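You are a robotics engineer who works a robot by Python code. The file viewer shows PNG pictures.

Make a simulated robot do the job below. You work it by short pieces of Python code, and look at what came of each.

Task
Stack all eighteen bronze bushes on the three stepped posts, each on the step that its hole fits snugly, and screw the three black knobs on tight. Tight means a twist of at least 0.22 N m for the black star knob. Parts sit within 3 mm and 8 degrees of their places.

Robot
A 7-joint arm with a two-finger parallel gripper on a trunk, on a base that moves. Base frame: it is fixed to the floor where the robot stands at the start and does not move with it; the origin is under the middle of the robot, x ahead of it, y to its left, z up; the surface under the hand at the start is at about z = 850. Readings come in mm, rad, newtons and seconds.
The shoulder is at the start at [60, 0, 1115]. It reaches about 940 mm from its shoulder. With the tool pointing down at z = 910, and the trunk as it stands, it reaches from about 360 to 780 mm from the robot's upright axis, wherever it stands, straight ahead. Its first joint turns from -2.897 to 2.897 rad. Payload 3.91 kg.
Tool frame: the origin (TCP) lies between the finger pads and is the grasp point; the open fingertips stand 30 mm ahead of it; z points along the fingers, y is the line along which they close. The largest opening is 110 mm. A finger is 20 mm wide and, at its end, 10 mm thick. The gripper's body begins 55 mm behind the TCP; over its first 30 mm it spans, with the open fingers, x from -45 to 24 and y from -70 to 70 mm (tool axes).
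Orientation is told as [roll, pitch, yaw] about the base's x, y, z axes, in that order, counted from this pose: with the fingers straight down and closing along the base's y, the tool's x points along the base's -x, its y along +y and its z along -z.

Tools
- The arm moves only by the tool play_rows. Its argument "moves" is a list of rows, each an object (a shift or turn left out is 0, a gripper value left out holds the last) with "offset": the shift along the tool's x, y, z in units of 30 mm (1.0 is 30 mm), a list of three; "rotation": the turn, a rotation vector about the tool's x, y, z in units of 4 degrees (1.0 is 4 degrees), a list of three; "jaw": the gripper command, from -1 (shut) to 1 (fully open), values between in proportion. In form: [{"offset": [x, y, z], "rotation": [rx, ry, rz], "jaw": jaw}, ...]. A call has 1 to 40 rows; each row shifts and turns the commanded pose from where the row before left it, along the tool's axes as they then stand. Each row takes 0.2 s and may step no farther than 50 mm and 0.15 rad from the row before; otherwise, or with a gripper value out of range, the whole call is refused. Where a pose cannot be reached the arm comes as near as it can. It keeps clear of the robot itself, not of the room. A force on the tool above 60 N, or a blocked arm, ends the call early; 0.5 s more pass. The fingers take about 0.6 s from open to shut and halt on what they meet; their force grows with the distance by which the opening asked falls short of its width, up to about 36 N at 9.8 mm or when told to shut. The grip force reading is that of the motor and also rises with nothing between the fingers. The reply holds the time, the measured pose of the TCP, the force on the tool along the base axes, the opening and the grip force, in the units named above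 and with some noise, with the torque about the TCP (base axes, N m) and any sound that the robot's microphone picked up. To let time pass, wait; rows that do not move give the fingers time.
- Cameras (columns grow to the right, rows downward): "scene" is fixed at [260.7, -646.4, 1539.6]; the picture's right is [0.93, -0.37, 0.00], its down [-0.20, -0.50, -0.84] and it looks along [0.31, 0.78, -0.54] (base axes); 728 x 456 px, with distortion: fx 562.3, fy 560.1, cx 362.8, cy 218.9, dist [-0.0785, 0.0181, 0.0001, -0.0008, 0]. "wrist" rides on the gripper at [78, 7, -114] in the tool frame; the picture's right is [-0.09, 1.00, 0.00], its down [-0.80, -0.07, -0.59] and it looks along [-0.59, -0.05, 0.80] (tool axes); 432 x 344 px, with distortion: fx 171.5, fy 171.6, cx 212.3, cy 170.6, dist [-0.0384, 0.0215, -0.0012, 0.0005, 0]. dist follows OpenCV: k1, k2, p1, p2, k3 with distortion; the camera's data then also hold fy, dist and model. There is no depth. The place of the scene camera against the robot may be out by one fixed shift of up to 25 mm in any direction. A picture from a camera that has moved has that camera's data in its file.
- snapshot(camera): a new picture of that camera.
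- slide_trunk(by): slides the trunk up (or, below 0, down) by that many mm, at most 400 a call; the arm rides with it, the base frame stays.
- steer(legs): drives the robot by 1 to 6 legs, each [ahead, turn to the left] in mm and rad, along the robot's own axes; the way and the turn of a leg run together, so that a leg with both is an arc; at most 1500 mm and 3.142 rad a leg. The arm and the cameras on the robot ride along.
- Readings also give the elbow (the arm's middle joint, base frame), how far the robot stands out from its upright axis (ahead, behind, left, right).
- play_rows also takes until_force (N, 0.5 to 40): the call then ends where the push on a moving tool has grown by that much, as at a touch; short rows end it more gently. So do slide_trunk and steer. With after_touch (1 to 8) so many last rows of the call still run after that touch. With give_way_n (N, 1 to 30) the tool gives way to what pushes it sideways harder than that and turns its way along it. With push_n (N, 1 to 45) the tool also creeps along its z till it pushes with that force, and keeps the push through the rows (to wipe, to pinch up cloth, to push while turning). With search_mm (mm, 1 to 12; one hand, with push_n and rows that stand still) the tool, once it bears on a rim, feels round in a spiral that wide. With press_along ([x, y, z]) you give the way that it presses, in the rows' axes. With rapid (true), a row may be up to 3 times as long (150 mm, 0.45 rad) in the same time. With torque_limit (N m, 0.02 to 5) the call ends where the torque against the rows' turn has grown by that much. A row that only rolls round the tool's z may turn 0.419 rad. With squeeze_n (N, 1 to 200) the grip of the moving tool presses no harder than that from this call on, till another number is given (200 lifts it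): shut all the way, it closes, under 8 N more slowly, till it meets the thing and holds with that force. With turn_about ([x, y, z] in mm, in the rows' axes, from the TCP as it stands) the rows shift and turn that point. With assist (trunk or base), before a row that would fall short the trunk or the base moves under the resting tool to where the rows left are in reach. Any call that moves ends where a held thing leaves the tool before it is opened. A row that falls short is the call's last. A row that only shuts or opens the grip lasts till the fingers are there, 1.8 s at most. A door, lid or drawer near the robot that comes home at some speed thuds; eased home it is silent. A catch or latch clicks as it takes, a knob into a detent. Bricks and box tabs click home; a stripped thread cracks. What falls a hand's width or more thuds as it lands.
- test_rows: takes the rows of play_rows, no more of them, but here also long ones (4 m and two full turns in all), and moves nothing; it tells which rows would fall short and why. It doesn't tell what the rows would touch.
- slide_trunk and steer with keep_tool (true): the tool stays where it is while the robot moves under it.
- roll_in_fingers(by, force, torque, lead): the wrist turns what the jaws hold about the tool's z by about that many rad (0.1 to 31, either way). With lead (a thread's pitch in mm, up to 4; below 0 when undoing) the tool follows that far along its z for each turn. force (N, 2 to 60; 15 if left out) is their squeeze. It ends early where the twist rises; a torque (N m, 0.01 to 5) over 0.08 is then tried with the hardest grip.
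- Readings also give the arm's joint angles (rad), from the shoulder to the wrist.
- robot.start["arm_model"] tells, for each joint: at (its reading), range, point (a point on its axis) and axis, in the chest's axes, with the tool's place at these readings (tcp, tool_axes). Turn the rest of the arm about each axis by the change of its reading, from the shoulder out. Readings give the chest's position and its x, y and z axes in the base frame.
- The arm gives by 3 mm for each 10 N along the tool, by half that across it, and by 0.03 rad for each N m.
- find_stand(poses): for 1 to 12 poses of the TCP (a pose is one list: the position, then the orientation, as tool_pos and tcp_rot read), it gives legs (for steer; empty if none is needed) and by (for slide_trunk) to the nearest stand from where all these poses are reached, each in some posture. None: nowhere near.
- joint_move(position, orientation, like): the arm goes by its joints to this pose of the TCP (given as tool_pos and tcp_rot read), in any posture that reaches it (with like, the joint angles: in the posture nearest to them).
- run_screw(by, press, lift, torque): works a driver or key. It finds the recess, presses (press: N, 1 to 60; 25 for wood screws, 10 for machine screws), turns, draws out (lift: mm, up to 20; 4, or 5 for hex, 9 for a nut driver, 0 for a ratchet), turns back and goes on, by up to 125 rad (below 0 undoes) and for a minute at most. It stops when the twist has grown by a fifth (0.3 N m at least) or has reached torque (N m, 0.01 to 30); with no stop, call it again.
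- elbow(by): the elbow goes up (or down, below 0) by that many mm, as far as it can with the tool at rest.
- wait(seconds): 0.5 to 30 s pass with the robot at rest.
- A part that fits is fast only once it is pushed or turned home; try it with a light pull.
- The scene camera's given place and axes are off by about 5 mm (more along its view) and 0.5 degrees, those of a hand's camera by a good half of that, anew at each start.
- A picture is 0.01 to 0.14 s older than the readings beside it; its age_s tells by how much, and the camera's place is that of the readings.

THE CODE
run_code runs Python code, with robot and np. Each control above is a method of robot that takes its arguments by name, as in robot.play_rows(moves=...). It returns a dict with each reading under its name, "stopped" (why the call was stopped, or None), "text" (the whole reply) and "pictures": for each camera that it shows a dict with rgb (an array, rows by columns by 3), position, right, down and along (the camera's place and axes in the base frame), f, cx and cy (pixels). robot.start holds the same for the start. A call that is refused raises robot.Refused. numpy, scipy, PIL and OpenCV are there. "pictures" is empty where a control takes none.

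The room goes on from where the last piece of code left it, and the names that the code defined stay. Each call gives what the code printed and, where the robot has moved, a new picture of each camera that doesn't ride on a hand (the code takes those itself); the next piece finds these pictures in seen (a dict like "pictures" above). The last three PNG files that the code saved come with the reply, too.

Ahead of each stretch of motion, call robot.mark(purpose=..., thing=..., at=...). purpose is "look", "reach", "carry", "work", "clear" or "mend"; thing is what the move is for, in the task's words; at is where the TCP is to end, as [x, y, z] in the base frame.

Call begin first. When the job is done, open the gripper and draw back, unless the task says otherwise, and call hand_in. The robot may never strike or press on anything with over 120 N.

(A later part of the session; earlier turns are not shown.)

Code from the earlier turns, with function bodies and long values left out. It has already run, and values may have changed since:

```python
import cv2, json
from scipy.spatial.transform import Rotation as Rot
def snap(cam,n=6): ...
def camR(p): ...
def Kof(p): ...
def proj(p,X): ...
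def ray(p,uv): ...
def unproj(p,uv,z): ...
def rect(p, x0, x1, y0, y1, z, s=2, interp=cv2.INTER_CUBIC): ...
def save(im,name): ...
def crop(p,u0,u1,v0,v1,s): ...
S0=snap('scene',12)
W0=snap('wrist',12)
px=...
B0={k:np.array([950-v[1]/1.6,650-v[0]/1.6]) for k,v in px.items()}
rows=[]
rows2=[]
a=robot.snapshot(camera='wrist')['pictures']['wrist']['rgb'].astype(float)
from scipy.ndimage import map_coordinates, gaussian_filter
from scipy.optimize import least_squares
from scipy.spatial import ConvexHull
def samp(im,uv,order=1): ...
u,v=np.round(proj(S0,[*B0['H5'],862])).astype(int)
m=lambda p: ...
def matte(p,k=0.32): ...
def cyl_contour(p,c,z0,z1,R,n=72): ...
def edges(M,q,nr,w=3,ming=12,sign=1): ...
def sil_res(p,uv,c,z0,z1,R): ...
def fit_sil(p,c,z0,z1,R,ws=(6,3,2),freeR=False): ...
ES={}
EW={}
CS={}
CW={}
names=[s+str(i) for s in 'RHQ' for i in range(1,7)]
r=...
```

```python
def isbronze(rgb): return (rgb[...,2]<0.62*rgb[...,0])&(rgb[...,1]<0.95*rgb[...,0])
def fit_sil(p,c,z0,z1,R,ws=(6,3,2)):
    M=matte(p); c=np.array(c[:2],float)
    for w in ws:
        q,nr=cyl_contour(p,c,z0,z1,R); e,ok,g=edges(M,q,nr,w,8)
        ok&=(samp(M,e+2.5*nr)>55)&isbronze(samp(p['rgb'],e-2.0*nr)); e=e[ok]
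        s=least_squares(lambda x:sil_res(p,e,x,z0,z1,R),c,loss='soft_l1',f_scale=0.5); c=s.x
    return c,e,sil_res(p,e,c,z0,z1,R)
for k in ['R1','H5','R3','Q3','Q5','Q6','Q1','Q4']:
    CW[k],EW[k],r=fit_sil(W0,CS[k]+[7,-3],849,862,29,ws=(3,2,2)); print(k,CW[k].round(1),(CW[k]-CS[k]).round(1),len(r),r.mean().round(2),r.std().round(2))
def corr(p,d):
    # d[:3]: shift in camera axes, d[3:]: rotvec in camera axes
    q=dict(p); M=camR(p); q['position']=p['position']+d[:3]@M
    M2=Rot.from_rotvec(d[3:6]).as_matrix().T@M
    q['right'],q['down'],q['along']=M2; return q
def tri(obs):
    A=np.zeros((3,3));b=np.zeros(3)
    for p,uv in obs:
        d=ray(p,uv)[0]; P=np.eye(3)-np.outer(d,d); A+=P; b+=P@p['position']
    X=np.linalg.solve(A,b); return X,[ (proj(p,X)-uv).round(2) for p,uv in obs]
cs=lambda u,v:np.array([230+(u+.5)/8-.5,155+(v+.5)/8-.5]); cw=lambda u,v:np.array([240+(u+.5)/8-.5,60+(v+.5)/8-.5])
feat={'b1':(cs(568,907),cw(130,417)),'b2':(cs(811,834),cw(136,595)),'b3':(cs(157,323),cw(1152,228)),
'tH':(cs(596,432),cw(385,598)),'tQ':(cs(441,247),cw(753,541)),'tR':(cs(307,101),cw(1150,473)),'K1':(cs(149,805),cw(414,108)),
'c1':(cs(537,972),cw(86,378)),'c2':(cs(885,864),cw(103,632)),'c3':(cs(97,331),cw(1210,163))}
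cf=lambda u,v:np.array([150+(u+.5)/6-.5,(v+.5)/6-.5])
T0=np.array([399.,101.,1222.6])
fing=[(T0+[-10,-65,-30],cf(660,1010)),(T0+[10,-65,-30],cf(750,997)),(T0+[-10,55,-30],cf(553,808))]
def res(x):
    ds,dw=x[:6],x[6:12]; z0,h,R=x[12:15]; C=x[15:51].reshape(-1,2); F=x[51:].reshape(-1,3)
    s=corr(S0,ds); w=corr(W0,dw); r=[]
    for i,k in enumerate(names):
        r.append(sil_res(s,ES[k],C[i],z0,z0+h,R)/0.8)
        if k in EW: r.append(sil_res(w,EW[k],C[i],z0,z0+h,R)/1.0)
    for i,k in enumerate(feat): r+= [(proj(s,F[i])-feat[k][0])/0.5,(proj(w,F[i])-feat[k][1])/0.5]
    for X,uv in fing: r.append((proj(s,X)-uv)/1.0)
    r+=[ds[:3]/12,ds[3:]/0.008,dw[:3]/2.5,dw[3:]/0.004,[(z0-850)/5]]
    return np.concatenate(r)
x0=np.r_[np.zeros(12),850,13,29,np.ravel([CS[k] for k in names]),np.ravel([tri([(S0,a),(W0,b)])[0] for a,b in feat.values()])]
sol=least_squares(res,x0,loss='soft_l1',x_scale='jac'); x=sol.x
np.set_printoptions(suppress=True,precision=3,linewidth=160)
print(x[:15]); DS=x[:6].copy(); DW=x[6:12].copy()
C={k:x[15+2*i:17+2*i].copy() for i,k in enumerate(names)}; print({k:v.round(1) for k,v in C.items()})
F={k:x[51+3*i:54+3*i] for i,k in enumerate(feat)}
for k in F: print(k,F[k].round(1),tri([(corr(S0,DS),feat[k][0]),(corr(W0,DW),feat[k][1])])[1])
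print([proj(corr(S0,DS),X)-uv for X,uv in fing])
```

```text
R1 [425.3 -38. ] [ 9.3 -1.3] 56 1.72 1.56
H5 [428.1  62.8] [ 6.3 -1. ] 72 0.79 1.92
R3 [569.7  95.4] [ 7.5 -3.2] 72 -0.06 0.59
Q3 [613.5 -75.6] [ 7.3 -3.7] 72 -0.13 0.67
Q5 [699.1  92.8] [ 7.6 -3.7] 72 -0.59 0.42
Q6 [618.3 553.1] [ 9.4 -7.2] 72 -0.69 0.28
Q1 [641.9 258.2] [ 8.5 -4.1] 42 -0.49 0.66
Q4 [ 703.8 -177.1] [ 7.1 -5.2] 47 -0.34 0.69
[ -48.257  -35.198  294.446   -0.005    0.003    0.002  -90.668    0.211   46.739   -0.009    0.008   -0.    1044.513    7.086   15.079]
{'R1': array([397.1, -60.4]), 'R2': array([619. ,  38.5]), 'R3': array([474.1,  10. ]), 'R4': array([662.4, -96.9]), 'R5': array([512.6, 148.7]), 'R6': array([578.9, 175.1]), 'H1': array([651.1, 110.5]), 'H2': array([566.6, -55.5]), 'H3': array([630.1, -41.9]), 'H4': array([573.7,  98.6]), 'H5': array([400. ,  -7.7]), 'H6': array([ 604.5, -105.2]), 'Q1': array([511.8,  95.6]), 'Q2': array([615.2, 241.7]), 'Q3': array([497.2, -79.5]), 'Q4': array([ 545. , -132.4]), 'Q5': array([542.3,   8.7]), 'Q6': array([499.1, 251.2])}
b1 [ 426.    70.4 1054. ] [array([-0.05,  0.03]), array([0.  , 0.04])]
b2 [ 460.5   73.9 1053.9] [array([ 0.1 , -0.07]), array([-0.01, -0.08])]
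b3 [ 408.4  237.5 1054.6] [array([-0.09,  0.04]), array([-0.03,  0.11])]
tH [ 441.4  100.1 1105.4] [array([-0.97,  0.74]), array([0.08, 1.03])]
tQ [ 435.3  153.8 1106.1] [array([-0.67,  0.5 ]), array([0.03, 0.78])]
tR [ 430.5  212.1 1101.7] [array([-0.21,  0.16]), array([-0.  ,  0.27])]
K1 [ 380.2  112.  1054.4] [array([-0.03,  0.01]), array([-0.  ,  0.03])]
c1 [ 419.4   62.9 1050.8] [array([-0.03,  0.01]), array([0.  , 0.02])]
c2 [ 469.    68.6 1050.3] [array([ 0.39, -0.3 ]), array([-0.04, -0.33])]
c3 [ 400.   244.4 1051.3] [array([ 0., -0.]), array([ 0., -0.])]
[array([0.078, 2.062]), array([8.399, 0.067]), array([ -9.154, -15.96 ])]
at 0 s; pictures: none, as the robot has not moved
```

```python
def rob(r,s=1.0): return np.sign(r)*np.sqrt(2*s*s*(np.sqrt(1+(r/s)**2)-1))
def sil_px(p,uv,c,z0,z1,R):
    A3=unproj(p,uv,z0);B3=unproj(p,uv,z1)
    A=A3[:,:2]-c[:2]; d=B3[:,:2]-A3[:,:2]
    t=np.clip(-(A*d).sum(1)/((d*d).sum(1)+1e-9),0,1)
    P=A+t[:,None]*d; n=np.linalg.norm(P,axis=1); u=P/n[:,None]; z=z0+t*(z1-z0)
    X=np.c_[c[:2]+u*R,z]; X2=X+np.c_[-u[:,1],u[:,0],0*z]*0.1; X3=X+np.c_[u,0*z]*0.1
    a=proj(p,X); tg=proj(p,X2)-a; tg/=np.linalg.norm(tg,axis=1)[:,None]; nr=np.c_[tg[:,1],-tg[:,0]]
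    nr*=np.sign(((proj(p,X3)-a)*nr).sum(1))[:,None]
    return ((uv-a)*nr).sum(1)
def matte(p,k=0.32):
    R=p['rgb'][...,0].astype(np.float32); return p['rgb'][...,2]-k*R-np.clip(R-150,0,None)*0.3
for k in ['R1','H5']:
    CW[k],EW[k],r=fit_sil(W0,CS[k]+[7,-3],849,862,29,ws=(3,2,2)); print(k,CW[k].round(1),(CW[k]-CS[k]).round(1),len(r),r.mean().round(2),r.std().round(2))
def res(x):
    ds,dw=x[:6],x[6:12]; z0,h,R=x[12:15]; C=x[15:51].reshape(-1,2); F=x[51:].reshape(-1,3)
    s=corr(S0,ds); w=corr(W0,dw); r=[]
    for i,k in enumerate(names):
        r.append(rob(sil_px(s,ES[k],C[i],z0,z0+h,R)/0.2)*0.4)
        if k in EW: r.append(rob(sil_px(w,EW[k],C[i],z0,z0+h,R)/0.2)*0.4)
    for i,k in enumerate(feat): r+= [(proj(s,F[i])-feat[k][0])/0.6,(proj(w,F[i])-feat[k][1])/0.6]
    for X,uv in fing: r.append((proj(s,X)-uv)/1.0)
    r+=[ds[:3]/12,ds[3:]/0.008,dw[:3]/2.5,dw[3:]/0.004,[(z0-850)/5]]
    return np.concatenate(r)
sol=least_squares(res,x0,x_scale='jac',max_nfev=15); x=sol.x
print(x[:15]); DS=x[:6].copy(); DW=x[6:12].copy()
C={k:x[15+2*i:17+2*i].copy() for i,k in enumerate(names)}; print({k:v.round(1) for k,v in C.items()})
F={k:x[51+3*i:54+3*i] for i,k in enumerate(feat)}
for k in F: print(k,F[k].round(1),tri([(corr(S0,DS),feat[k][0]),(corr(W0,DW),feat[k][1])])[1])
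print([proj(corr(S0,DS),X)-uv for X,uv in fing])
def overlay(p,box,s,pts=(),lines=(),gain=1.0):
    u0,u1,v0,v1=[int(b) for b in box]; u0=max(u0,0);v0=max(v0,0)
    im=np.clip(crop(p,u0,u1,v0,v1,s)*gain,0,255).astype(np.uint8).copy()
    tf=lambda q:((np.asarray(q)-[u0,v0]+.5)*s-.5)
    for q in pts:
        for a in tf(q).reshape(-1,2): cv2.circle(im,tuple(int(round(b*16)) for b in a),20,(255,0,0),-1,cv2.LINE_AA,4)
    for l in lines: cv2.polylines(im,[np.round(tf(l)*16).astype(np.int32)],True,(0,255,0),1,cv2.LINE_AA,4)
    return im
save(overlay(W0,(130,300,70,200),8,pts=[EW[k] for k in EW]),'a.png')
```

```text
R1 [421.8 -37.8] [ 5.9 -1.1] 70 -0.23 1.55
H5 [427.9  63.7] [ 6.1 -0.1] 72 -0.48 1.32
[  1.611  -7.519   0.358  -0.005   0.006   0.004  -0.191   1.504   0.921   0.001   0.005   0.002 848.931  13.682  28.595]
{'R1': array([423.1, -35. ]), 'R2': array([846.3, 151.8]), 'R3': array([570.6,  98.6]), 'R4': array([ 927.6, -106.2]), 'R5': array([644.9, 362.4]), 'R6': array([771.3, 412.1]), 'H1': array([908. , 288.6]), 'H2': array([745.8, -26.8]), 'H3': array([866.7,  -1.4]), 'H4': array([760.8, 266.5]), 'H5': array([429.5,  65.6]), 'H6': array([ 817.5, -121.6]), 'Q1': array([642.8, 261.2]), 'Q2': array([840.8, 538.9]), 'Q3': array([613.8, -72. ]), 'Q4': array([ 704.1, -172.9]), 'Q5': array([700.1,  95.5]), 'Q6': array([619.9, 557.8])}
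b1 [479.7 214.1 867. ] [array([ 0.09, -0.05]), array([-0.  , -0.07])]
b2 [545.3 220.3 866.9] [array([ 0.21, -0.15]), array([-0.02, -0.18])]
b3 [447.9 535.6 866.4] [array([-0.05,  0.02]), array([-0.02,  0.06])]
tH [508.8 270.6 964.5] [array([-0.65,  0.48]), array([0.05, 0.68])]
tQ [498.2 373.3 965.9] [array([-0.38,  0.27]), array([0.01, 0.43])]
tR [490.  485.2 957.6] [array([ 0.03, -0.02]), array([ 0.  , -0.04])]
K1 [393.  294.4 867.1] [array([ 0.04, -0.01]), array([ 0.01, -0.04])]
c1 [467.1 199.7 861. ] [array([ 0.1 , -0.05]), array([-0.  , -0.09])]
c2 [561.5 210.2 860.3] [array([ 0.48, -0.36]), array([-0.04, -0.4 ])]
c3 [431.9 549.3 859.8] [array([ 0.01, -0.  ]), array([ 0.  , -0.01])]
[array([0.452, 0.106]), array([-0.184, -0.306]), array([0.14 , 0.123])]
at 0 s; pictures: a.png
```

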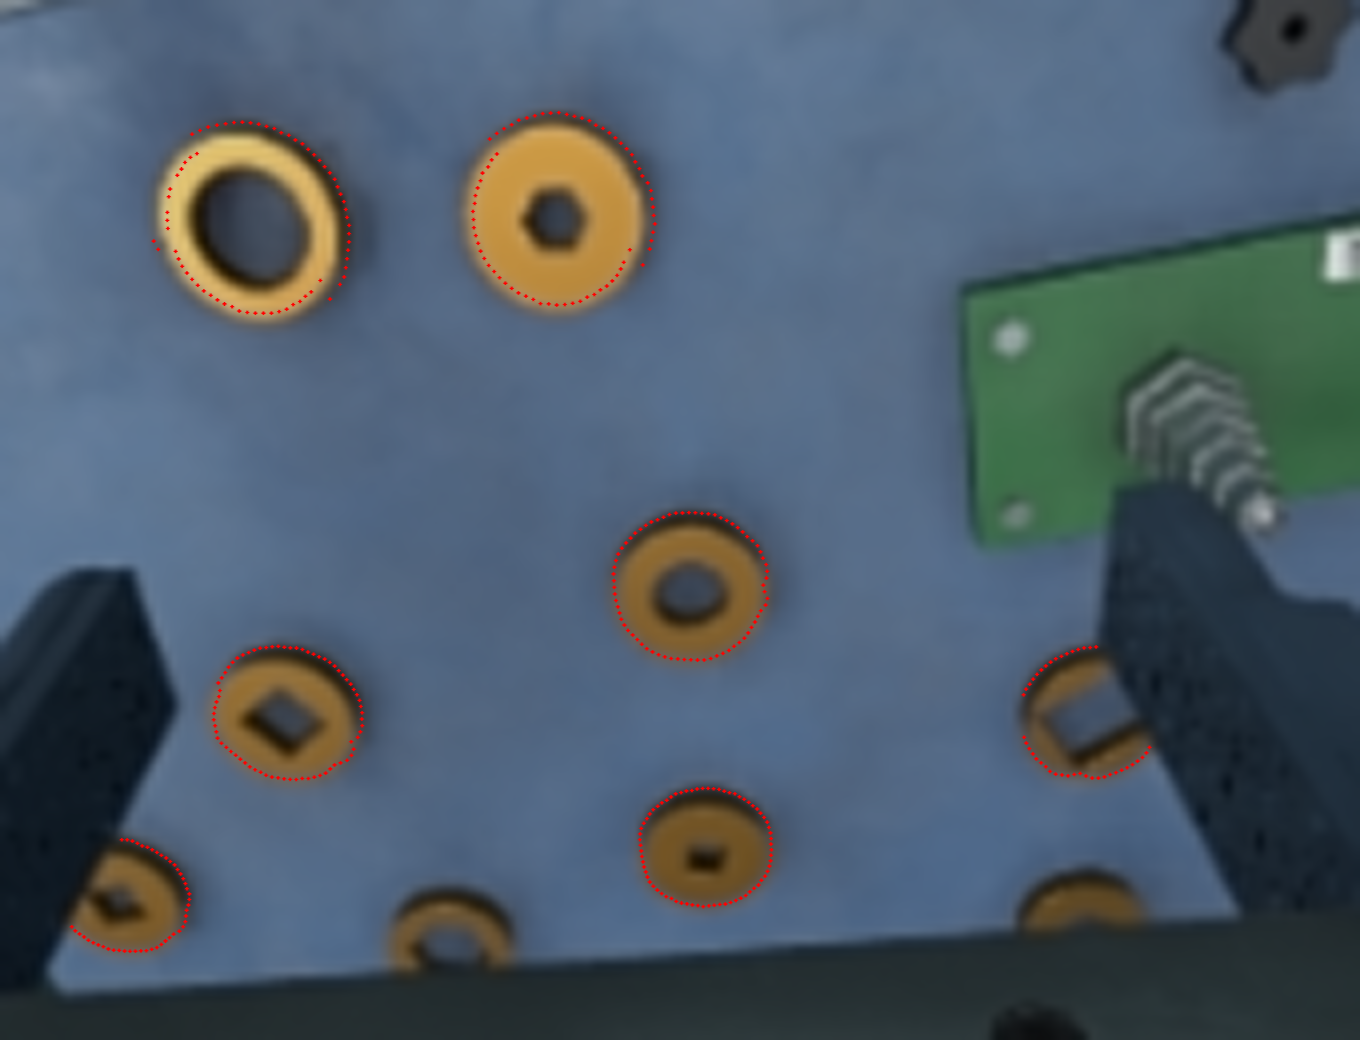

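```python
R0=np.diag([-1.,1,-1]); D=np.pi/180
def Rrpy(rpy): return Rot.from_euler('xyz',rpy).as_matrix()@R0
def rpyR(R): return Rot.from_matrix(R@R0).as_euler('xyz')
def Ryt(yaw,tilt): return Rrpy([0,tilt*D,yaw*D])
def row(P,Q,jaw=None):
    r={'offset':[float(a) for a in P[1].T@(Q[0]-P[0])/30],'rotation':[float(a) for a in Rot.from_matrix(P[1].T@Q[1]).as_rotvec()/(4*D)]}
    if jaw is not None: r['jaw']=float(jaw)
    return r
C['K1']=np.array([393,294.4]); 
Sc=corr(S0,DS)
for k in('K2','K3'): C[k]=unproj(Sc,proj(S0,[*B0[k],862]),867)[0,:2]
print(C['K2'],C['K3'])
for uv in [(152,143),(296,450),(356,104),(677,335)]: print('table',unproj(Sc,uv,849).round())
print('leg',unproj(Sc,(218,351),0).round(), 'base',unproj(corr(W0,DW),[(146,30),(229,22)],300).round(),unproj(Sc,(124,274),300).round())
print(tri([(corr(W0,DW),np.array([228,21.])),(Sc,np.array([123,275.]))]))
def fs(ps):
    r=robot.find_stand(poses=[[float(a) for a in p] for p in ps]); return r['text'] if r else r
print('K3',fs([[*C['K3'],885,0,0,2.5]]))
print('K3+post',fs([[*C['K3'],885,0,0,2.5],[488,483,990,0,0,2.5]]))
print('R4',fs([[*C['R4'],885,0,0,2.]]))
print('all',fs([[*C['K3'],885,0,0,2.5],[*C['R4'],885,0,0.52,2.6]]))
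print('bush',fs([[*C['Q2'],885,0,0.52,3.4],[*C['R4'],885,0,0.52,2.6],[*C['H1'],885,0,0.52,3.0],[*C['H5'],885,0,0.52,1.6]]))
save(crop(S0,0,240,130,456,3)*1.6,'a.png')
```

```text
[ 609.057 -174.569] [875.333 621.42 ]
table [[252. 976. 849.]]
table [[ 357. -164.  849.]]
table [[ 920. 1034.  849.]]
table [[1043. -202.  849.]]
leg [[320. 936.  -0.]] base [[ 237. -196.  300.]
 [ 242.  195.  300.]] [[  58. 1132.  300.]]
(array([234.07 , 130.137, 999.761]), [array([ -4.03, -65.84]), array([40.33, -7.89])])
K3 legs: [[0.0, 0.983], [540.8, 0.0], [0.0, -0.983]]
by: -200.0
K3+post legs: [[0.0, 0.895], [480.2, 0.0], [0.0, -0.895]]
by: -200.0
R4 legs: [[0.0, 0.197], [382.4, 0.0], [0.0, 0.065]]
by: -200.0
all legs: [[0.0, 0.541], [437.3, 0.0], [0.0, -0.279]]
by: -200.0
bush legs: [[0.0, 0.785], [424.3, 0.0], [0.0, -0.785]]
by: -300.0
at 0 s; pictures: scene, a.png
```

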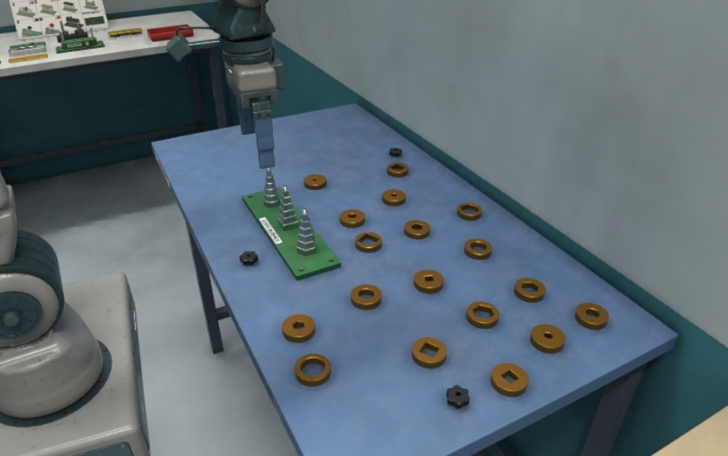

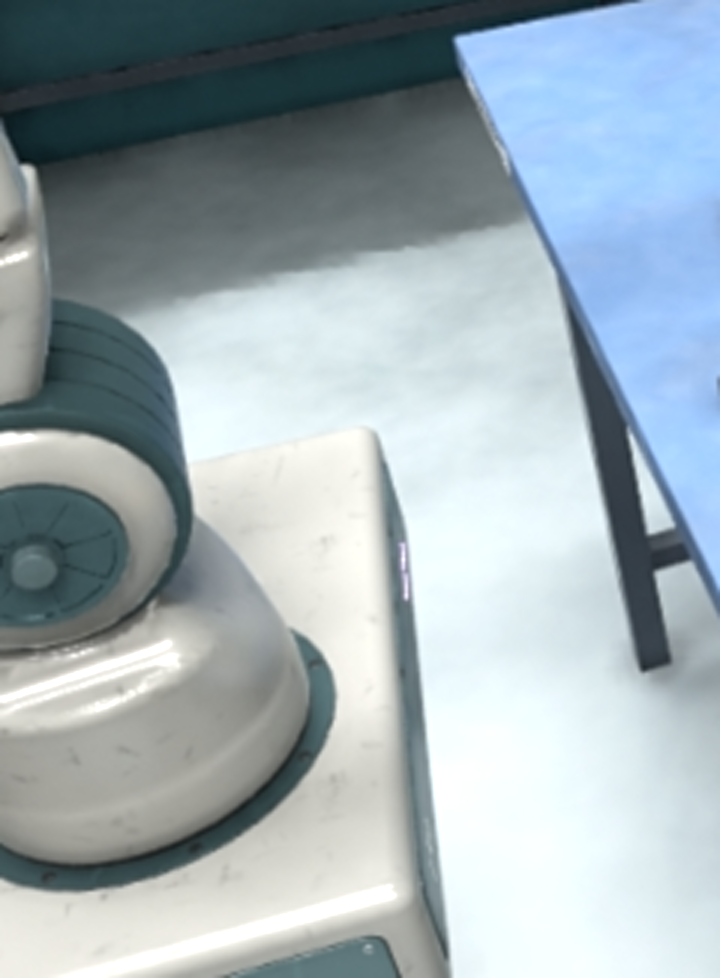

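```python
Wc=corr(W0,DW)
ca=lambda u,v:np.array([(u+.5)/3-.5,130+(v+.5)/3-.5])
print(proj(Sc,[59,0,1114]),proj(Sc,[59,0,954]),proj(Sc,[59,0,900]))
ring=np.array([ca(295,632),ca(333,690),ca(315,770),ca(250,840),ca(150,883),ca(60,890),ca(5,872)])
for z in(900,930,954,970):
    P=unproj(Sc,ring,z)[:,:2]; s=least_squares(lambda x:np.linalg.norm(P-x[:2],axis=1)-x[2],[60,0,100]); 
    print(z,s.x.round(),unproj(Sc,[ca(372,430),ca(412,890),ca(190,465)],z).round().tolist())
for z in (200,250,300,350,954): print(z,unproj(Wc,[(146,31),(229,22),(139,0),(230,0)],z).round().tolist())
# table's near edge from wrist view
print(unproj(Wc,[(74,86),(200,57),(300,35),(420,1)],849).round())
save(crop(W0,100,280,0,80,7)*1.5,'a.png')
```

```text
[ 11.072 285.554] [ 50.906 374.803] [ 62.617 400.388]
900 [43. 50. 88.] [[157.0, 280.0, 900.0], [158.0, -85.0, 900.0], [49.0, 286.0, 900.0]]
930 [53. 18. 84.] [[162.0, 238.0, 930.0], [163.0, -111.0, 930.0], [59.0, 243.0, 930.0]]
954 [61. -8. 80.] [[166.0, 203.0, 954.0], [167.0, -131.0, 954.0], [67.0, 208.0, 954.0]]
970 [ 67. -25.  78.] [[168.0, 180.0, 970.0], [169.0, -145.0, 970.0], [73.0, 185.0, 970.0]]
200 [[233.0, -226.0, 200.0], [234.0, 204.0, 200.0], [120.0, -223.0, 200.0], [156.0, 211.0, 200.0]]
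250 [[237.0, -212.0, 250.0], [238.0, 200.0, 250.0], [129.0, -209.0, 250.0], [163.0, 206.0, 250.0]]
300 [[241.0, -197.0, 300.0], [242.0, 195.0, 300.0], [138.0, -194.0, 300.0], [170.0, 201.0, 300.0]]
350 [[245.0, -182.0, 350.0], [246.0, 191.0, 350.0], [147.0, -180.0, 350.0], [178.0, 197.0, 350.0]]
954 [[293.0, -6.0, 954.0], [293.0, 139.0, 954.0], [255.0, -5.0, 954.0], [267.0, 141.0, 954.0]]
[[ 377. -259.  849.]
 [ 343.   77.  849.]
 [ 321.  307.  849.]
 [ 296.  531.  849.]]
at 0 s; pictures: a.png
```

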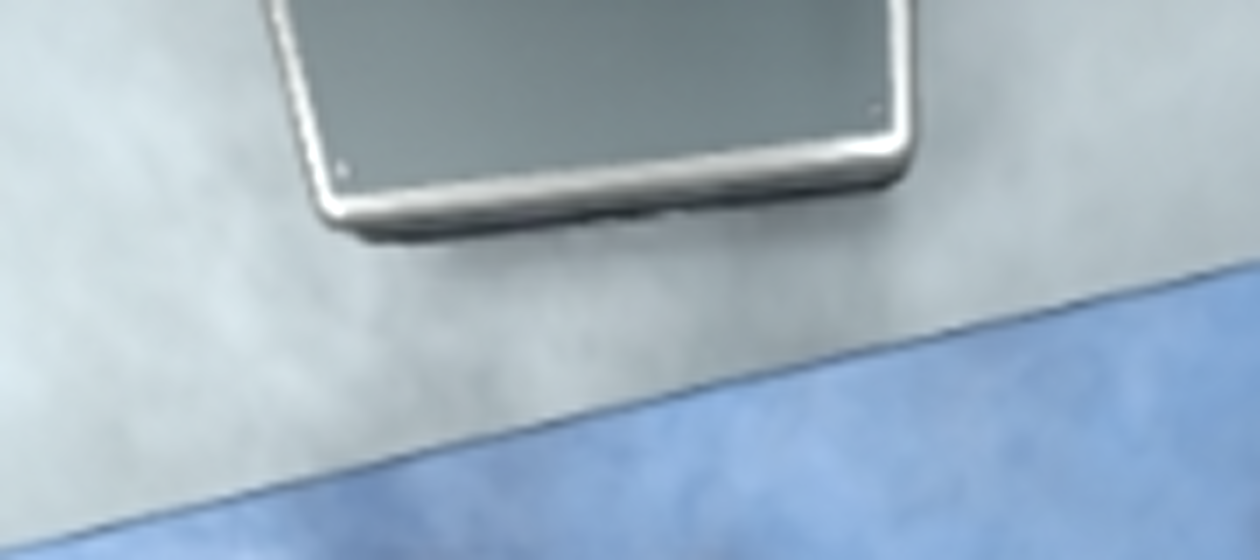

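```python
from scipy.spatial.transform import Slerp
from scipy.ndimage import gaussian_filter1d
RT0=Rrpy([0,0,0]); 
CAM_R=camR(W0)@RT0   # rows: cam axes in tool frame
print(CAM_R)
Wt=dict(W0); Wt['position']=np.array([78,7,-114.]); Wt['right'],Wt['down'],Wt['along']=CAM_R
for uv in [(413,310),(355,222),(58,230),(338,183),(80,197)]:
    d=ray(Wt,uv)[0]; print(uv,(Wt['position']+d*(24-78)/d[0]).round())
for uv in [(146.3,141),(151.5,158),(269,131),(267,149)]:
    d=ray(Wt,uv)[0]; print(uv,(Wt['position']+d*(144)/d[2]).round(1))
ZT=849.5; ZP=860.5; HB=14.0; RB=28.6
POST={'H':np.array([508.8,270.6]),'Q':np.array([498.5,376.]),'R':np.array([488.5,482.])}
level={'H':0,'Q':0,'R':0}; ZTIP=965.
def gvec(tilt,clear=2.0):
    s,c=np.sin(tilt*D),np.cos(tilt*D)
    h=-10*abs(s)-30*c+(HB/2-clear); u=9.0*tilt/30
    return np.array([c*u+s*h,0,s*u-c*h])
def pose_for(centre,yaw,tilt,g=None):
    R=Ryt(yaw,tilt); g=gvec(tilt) if g is None else g
    return (np.array(centre,float)-R@g,R)
def boxpts(x,y,z,n=(5,9,4)):
    return np.stack(np.meshgrid(np.linspace(*x,n[0]),np.linspace(*y,n[1]),np.linspace(*z,n[2])),-1).reshape(-1,3)
a_=np.linspace(0,2*np.pi,32,endpoint=False)
BODY=np.vstack([boxpts((-45,24),(-70,70),(-85,-55),(15,29,7)),boxpts((-47,26),(-72,72),(-120,-85),(15,29,7)),boxpts((60,105),(-15,30),(-140,-98))]+
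  [np.c_[r*np.cos(a_),r*np.sin(a_),np.full(32,z)] for r,z in[(45,-125),(50,-140),(60,-160),(62,-180),(65,-205),(60,-240)]])
def handpts(op): 
    return np.vstack([BODY]+[boxpts((-10,10),(s*op/2,s*(op/2+10)),(5,30),(3,2,4)) for s in(1,-1)]+[boxpts((-13,13),(s*op/2,s*(op/2+20)),(-55,5),(3,3,8)) for s in(1,-1)])
def clearance(P,op=76):
    X=P[0]+handpts(op)@P[1].T; out={}
    for k,c in POST.items():
        rr=np.linalg.norm(X[:,:2]-c,axis=1); d=1e9
        for i in range(7):
            r=RB if i<level[k] else ((25-3.5*i) if i<6 else (20 if level[k]>6 else 4)); top=ZP+14.5*(i+1) if i<6 else ZTIP+(8 if level[k]>6 else 0)
            d=min(d,np.hypot(np.clip(rr-r,0,None),np.clip(X[:,2]-top,0,None)).min())
        out[k]=round(float(d),1)
    out['table']=round(float(X[:,2].min()-ZT),1)
    return out
def minclear(ps,op=76):
    cl=[clearance(P,op) for P in ps]; return {k:min(c[k] for c in cl) for k in cl[0]}
def timeparam(pos,Rs,vmax=46,wmax=0.14,acc=14,vend=4):
    # dense path -> poses per row; steps in mm per row, acc in mm per row^2
    dp=np.linalg.norm(np.diff(pos,axis=0),axis=1); dr=(Rs[:-1].inv()*Rs[1:]).magnitude()
    ds=np.maximum(np.maximum(dp,dr*vmax/wmax),1e-9); s=np.r_[0,np.cumsum(ds)]; L=s[-1]
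    sm=(s[1:]+s[:-1])/2
    v=np.minimum(vmax,np.minimum(np.sqrt(vend**2+2*acc*sm),np.sqrt(vend**2+2*acc*(L-sm))))
    t=np.r_[0,np.cumsum(ds/v)]; n=max(1,int(np.ceil(t[-1])))
    idx=np.interp(np.linspace(0,t[-1],n+1)[1:],t,np.arange(len(t)))
    sl=Slerp(np.arange(len(t)),Rs)
    return [(np.array([np.interp(i,np.arange(len(t)),pos[:,k]) for k in range(3)]),sl(min(i,len(t)-1)).as_matrix()) for i in idx]
def yaw_of(R):
    y=rpyR(R)[2]/D; return y+360 if y<-100 else y
def plan(P0,P1,via=(),smooth=20,rot=(0,1),**kw):
    W=np.array([P0[0],*via,P1[0]],float); s=np.r_[0,np.cumsum(np.linalg.norm(np.diff(W,axis=0),axis=1)+1e-9)]
    N=400; t=np.linspace(0,s[-1],N); pos=np.c_[[np.interp(t,s,W[:,k]) for k in range(3)]].T
    if len(via):
        ext=np.vstack([2*pos[0]-pos[:0:-1],pos,2*pos[-1]-pos[-2::-1]])
        pos=gaussian_filter1d(ext,min(smooth/(s[-1]/N),90),axis=0)[N-1:2*N-1]
    f=np.clip((t/s[-1]-rot[0])/(rot[1]-rot[0]),0,1)
    if rot!=(0,1): f=0.5*f+0.5*f*f*(3-2*f)
    e0=rpyR(P0[1]);e1=rpyR(P1[1]); e0[2]=yaw_of(P0[1])*D; e1[2]=yaw_of(P1[1])*D
    Rs=Rot.from_euler('xyz',e0+f[:,None]*(e1-e0))*Rot.from_matrix(R0)
    return timeparam(pos,Rs,**kw)
def rows_of(P0,ps,jaw=None):
    out=[];P=P0
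    for i,Q in enumerate(ps):
        out.append(row(P,Q,jaw[i] if isinstance(jaw,(list,np.ndarray)) else jaw)); P=Q
    return out
LOG=[]
class St: pass
st=St(); st.cmd=(np.array([399.,101.,1222.6]),RT0); st.r=robot.start
def meas(r=None):
    r=r or st.r; return (np.array(r['tool_pos'],float),Rrpy(r['tcp_rot']))
def brief(r):
    m=meas(r)
    print('t',r['time'],'pos',r['tool_pos'],'rot',(np.array(r['tcp_rot'])/D).round(2),'err',(m[0]-st.cmd[0]).round(2),(Rot.from_matrix(m[1]@st.cmd[1].T).as_rotvec()/D).round(2),'F',r['contact_force'],'T',r['ft_torque'],'open',r['opening'],r['gripper_force'],'stop',r['stopped'])
    known=('time','tool_pos','tcp_rot','contact_force','ft_torque','opening','gripper_force','joint angles','elbow','trunk travel','robot x','stands out','chest ')
    ex=[l for l in r['text'].split('\n') if not l.startswith(known)]
    if ex: print('   ',ex)
def go(ps,jaw=None,**kw):
    r=robot.play_rows(moves=rows_of(st.cmd,ps,jaw),**kw); st.cmd=ps[-1]; st.r=r; brief(r)
    LOG.append((st.cmd,{k:v for k,v in r.items() if k!='pictures'}))
    if r['stopped']: st.cmd=meas(r)
    return r
def test(ps): return robot.test_rows(moves=rows_of(st.cmd,ps))['text']
def mark(purpose,thing,P): robot.mark(purpose=purpose,thing=thing,at=[round(float(a),1) for a in P[0]])
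JO=76/55-1
Ph=pose_for([*C['R1'],ZT+7+45],40,30)
ps=plan(st.cmd,Ph); print(len(ps),minclear(ps)); print(test(ps))
Pp=pose_for([*POST['R'],ZP+7],110,30); print(clearance(Pp))
print(test([Ph,pose_for([*C['R1'],ZT+7],40,30),pose_for([*POST['R'],ZP+130],110,30),Pp,pose_for([*C['Q1'],ZT+7],120,30),pose_for([*POST['Q'],ZP+7],170,30)]))
for y in range(90,230,10): print(y,clearance(pose_for([*POST['Q'],ZP+7],y,30)),clearance(pose_for([*POST['H'],ZP+7],y,30)),clearance(pose_for([*C['Q1'],ZT+7],y,30)))
```

```text
[[-0.087  0.996  0.001]
 [-0.801 -0.069 -0.595]
 [-0.593 -0.052  0.804]]
(413, 310) [  24.   49. -101.]
(355, 222) [ 24.  53. -77.]
(58, 230) [ 24. -60. -74.]
(338, 183) [ 24.  58. -57.]
(80, 197) [ 24. -63. -55.]
(146.3, 141) [ 11.3 -60.6  30. ]
(151.5, 158) [ -7.4 -61.3  30. ]
(269, 131) [11.4 52.1 30. ]
(267, 149) [-7.1 52.1 30. ]
10 {'H': 187.2, 'Q': 286.3, 'R': 388.0, 'table': 47.0}
every row is in reach
{'H': 166.0, 'Q': 64.1, 'R': 9.9, 'table': 13.0}
every row is in reach
90 {'H': 69.9, 'Q': 9.9, 'R': 0.0, 'table': 13.0} {'H': 9.9, 'Q': 0.0, 'R': 77.7, 'table': 13.0} {'H': 51.2, 'Q': 62.9, 'R': 130.7, 'table': 2.0}
100 {'H': 70.7, 'Q': 9.9, 'R': 0.0, 'table': 13.0} {'H': 9.9, 'Q': 0.0, 'R': 77.6, 'table': 13.0} {'H': 47.3, 'Q': 52.5, 'R': 130.8, 'table': 2.0}
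110 {'H': 63.7, 'Q': 9.9, 'R': 0.0, 'table': 13.0} {'H': 9.9, 'Q': 0.0, 'R': 81.1, 'table': 13.0} {'H': 37.0, 'Q': 48.4, 'R': 121.4, 'table': 2.0}
120 {'H': 56.9, 'Q': 9.9, 'R': 0.0, 'table': 13.0} {'H': 9.9, 'Q': 0.0, 'R': 81.6, 'table': 13.0} {'H': 23.7, 'Q': 56.5, 'R': 116.7, 'table': 2.0}
130 {'H': 48.7, 'Q': 9.9, 'R': 0.0, 'table': 13.0} {'H': 9.9, 'Q': 0.0, 'R': 77.7, 'table': 13.0} {'H': 13.7, 'Q': 50.5, 'R': 116.7, 'table': 2.0}
140 {'H': 41.3, 'Q': 9.9, 'R': 0.0, 'table': 13.0} {'H': 9.9, 'Q': 0.0, 'R': 84.0, 'table': 13.0} {'H': 2.9, 'Q': 47.4, 'R': 121.5, 'table': 2.0}
150 {'H': 35.5, 'Q': 9.9, 'R': 5.5, 'table': 13.0} {'H': 9.9, 'Q': 5.0, 'R': 94.5, 'table': 13.0} {'H': 7.3, 'Q': 49.0, 'R': 130.9, 'table': 2.0}
160 {'H': 31.8, 'Q': 9.9, 'R': 15.5, 'table': 13.0} {'H': 9.9, 'Q': 14.8, 'R': 105.3, 'table': 13.0} {'H': 15.5, 'Q': 55.1, 'R': 130.7, 'table': 2.0}
170 {'H': 29.1, 'Q': 9.9, 'R': 22.2, 'table': 13.0} {'H': 9.9, 'Q': 21.7, 'R': 118.1, 'table': 13.0} {'H': 16.8, 'Q': 49.7, 'R': 135.7, 'table': 2.0}
180 {'H': 26.9, 'Q': 9.9, 'R': 24.8, 'table': 13.0} {'H': 9.9, 'Q': 24.2, 'R': 128.6, 'table': 13.0} {'H': 16.6, 'Q': 50.0, 'R': 146.0, 'table': 2.0}
190 {'H': 24.8, 'Q': 9.9, 'R': 27.5, 'table': 13.0} {'H': 9.9, 'Q': 26.9, 'R': 130.8, 'table': 13.0} {'H': 16.7, 'Q': 59.8, 'R': 156.8, 'table': 2.0}
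200 {'H': 21.8, 'Q': 9.9, 'R': 29.3, 'table': 13.0} {'H': 9.9, 'Q': 28.7, 'R': 132.0, 'table': 13.0} {'H': 9.2, 'Q': 70.5, 'R': 168.5, 'table': 2.0}
210 {'H': 15.8, 'Q': 9.9, 'R': 32.1, 'table': 13.0} {'H': 9.9, 'Q': 31.5, 'R': 135.4, 'table': 13.0} {'H': 0.0, 'Q': 82.4, 'R': 181.4, 'table': 2.0}
220 {'H': 6.4, 'Q': 9.9, 'R': 35.6, 'table': 13.0} {'H': 9.9, 'Q': 34.9, 'R': 140.2, 'table': 13.0} {'H': 10.8, 'Q': 95.2, 'R': 186.4, 'table': 2.0}
at 0 s; pictures: scene
```

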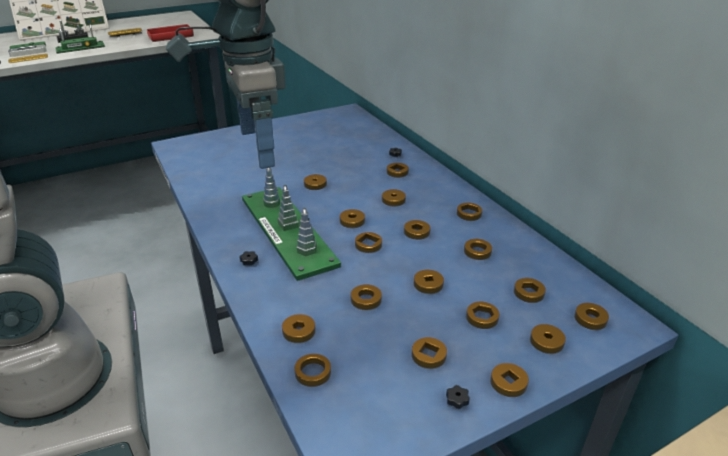

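```python
mark('reach','largest round-hole bronze bush',pose_for([*C['R1'],ZT+7],40,30))
r=go(ps,JO); print(r['text']); print(r['pictures'].keys())
VIEWS=[]
def look(tag,n=4,scene=False):
    w=snap('wrist',n); w['cmd']=st.cmd; w['meas']=meas(); w['tag']=tag; w['open']=st.r['opening']; w['level']=dict(level); w['q']=st.r['joint angles']
    if scene: w['scene']=snap('scene',3)
    VIEWS.append(w); return w
w=look('hover R1',scene=True)
for i in range(3):
    p=robot.snapshot(camera='wrist')['pictures']['wrist']; print(p['position'],p['along'],p['age_s'])
if 'wrist' in r['pictures']: print(r['pictures']['wrist']['position'])
Rt=camR(w).T@CAM_R; print(rpyR(Rt)/D, Rt.T@(w['position']-st.cmd[0]),Rt.T@(w['position']-meas()[0]))
save(crop(w,0,432,0,344,3),'a.png')
```

```text
t 2.5 pos [430.0, -29.3, 928.2] rot [ 0.11 29.91 40.11] err [-0.02 -0.09  0.72] [ 0.13 -0.01  0.05] F [-0.2, 0.1, 0.0] T [-0.02, -0.03, 0.0] open 75.9 0.1 stop None
    ["joints allow a turn about the tool's z of: [4.712, -3.316]"]
time: 2.5
tool_pos: [430.0, -29.3, 928.2]
tcp_rot: [0.002, 0.522, 0.7]
contact_force: [-0.2, 0.1, 0.0]
ft_torque: [-0.02, -0.03, 0.0]
opening: 75.9
gripper_force: 0.1
joint angles: [-0.065, 0.632, 0.019, 2.03, -0.374, 0.956, -0.326]
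elbow: [313.6, 18.8, 1397.9]
joints allow a turn about the tool's z of: [4.712, -3.316]
trunk travel left (down, up): [-560.0, 50.0]
robot x, y, heading: [-3.8, 0.1, 0.0]
stands out: [571.0, 250.0, 258.0, 258.0]
chest position: [-1.2, 0.2, 1114.1]
chest axes: [[1.0, 0.0, 0.0001], [0.0, 1.0, 0.0], [-0.0001, 0.0, 1.0]]
dict_keys([])
[ 417.9  -31.5 1065.9] [ 0.118  0.033 -0.993] 0.118
[ 417.9  -31.5 1065.9] [ 0.118  0.033 -0.993] 0.118
[ 417.9  -31.5 1065.9] [ 0.118  0.033 -0.993] 0.118
[ 0.074 29.999 40.021] [  78.524    6.187 -114.49 ] [  78.097    6.244 -113.905]
at 2 s; pictures: scene, a.png
```

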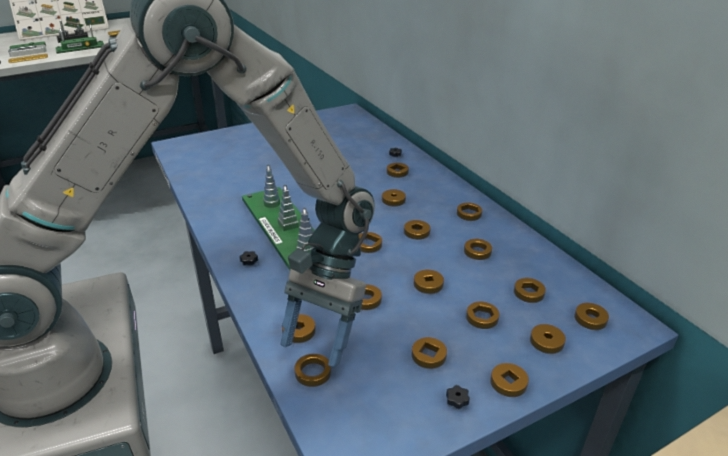

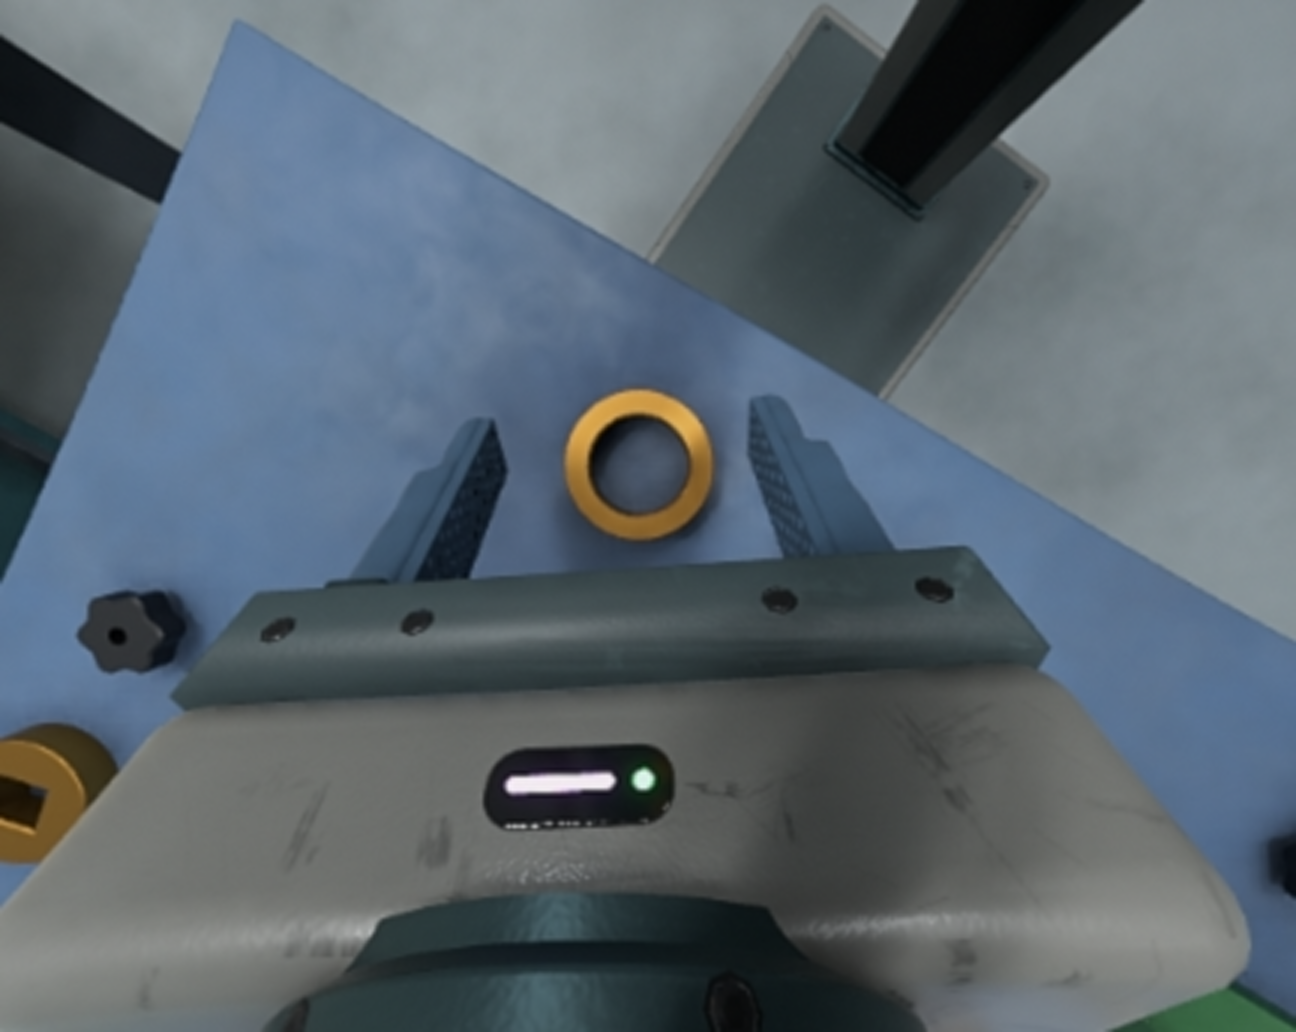

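```python
save(crop(w,140,280,120,200,10)*1.3,'a.png')
save(crop(w['scene'],270,360,305,395,12)*1.4,'b.png')
save(np.hstack([crop(W0,125,170,130,180,14),crop(W0,255,300,120,170,14)])*1.8,'c.png')
```

```text
at 2 s; pictures: a.png, b.png, c.png
```

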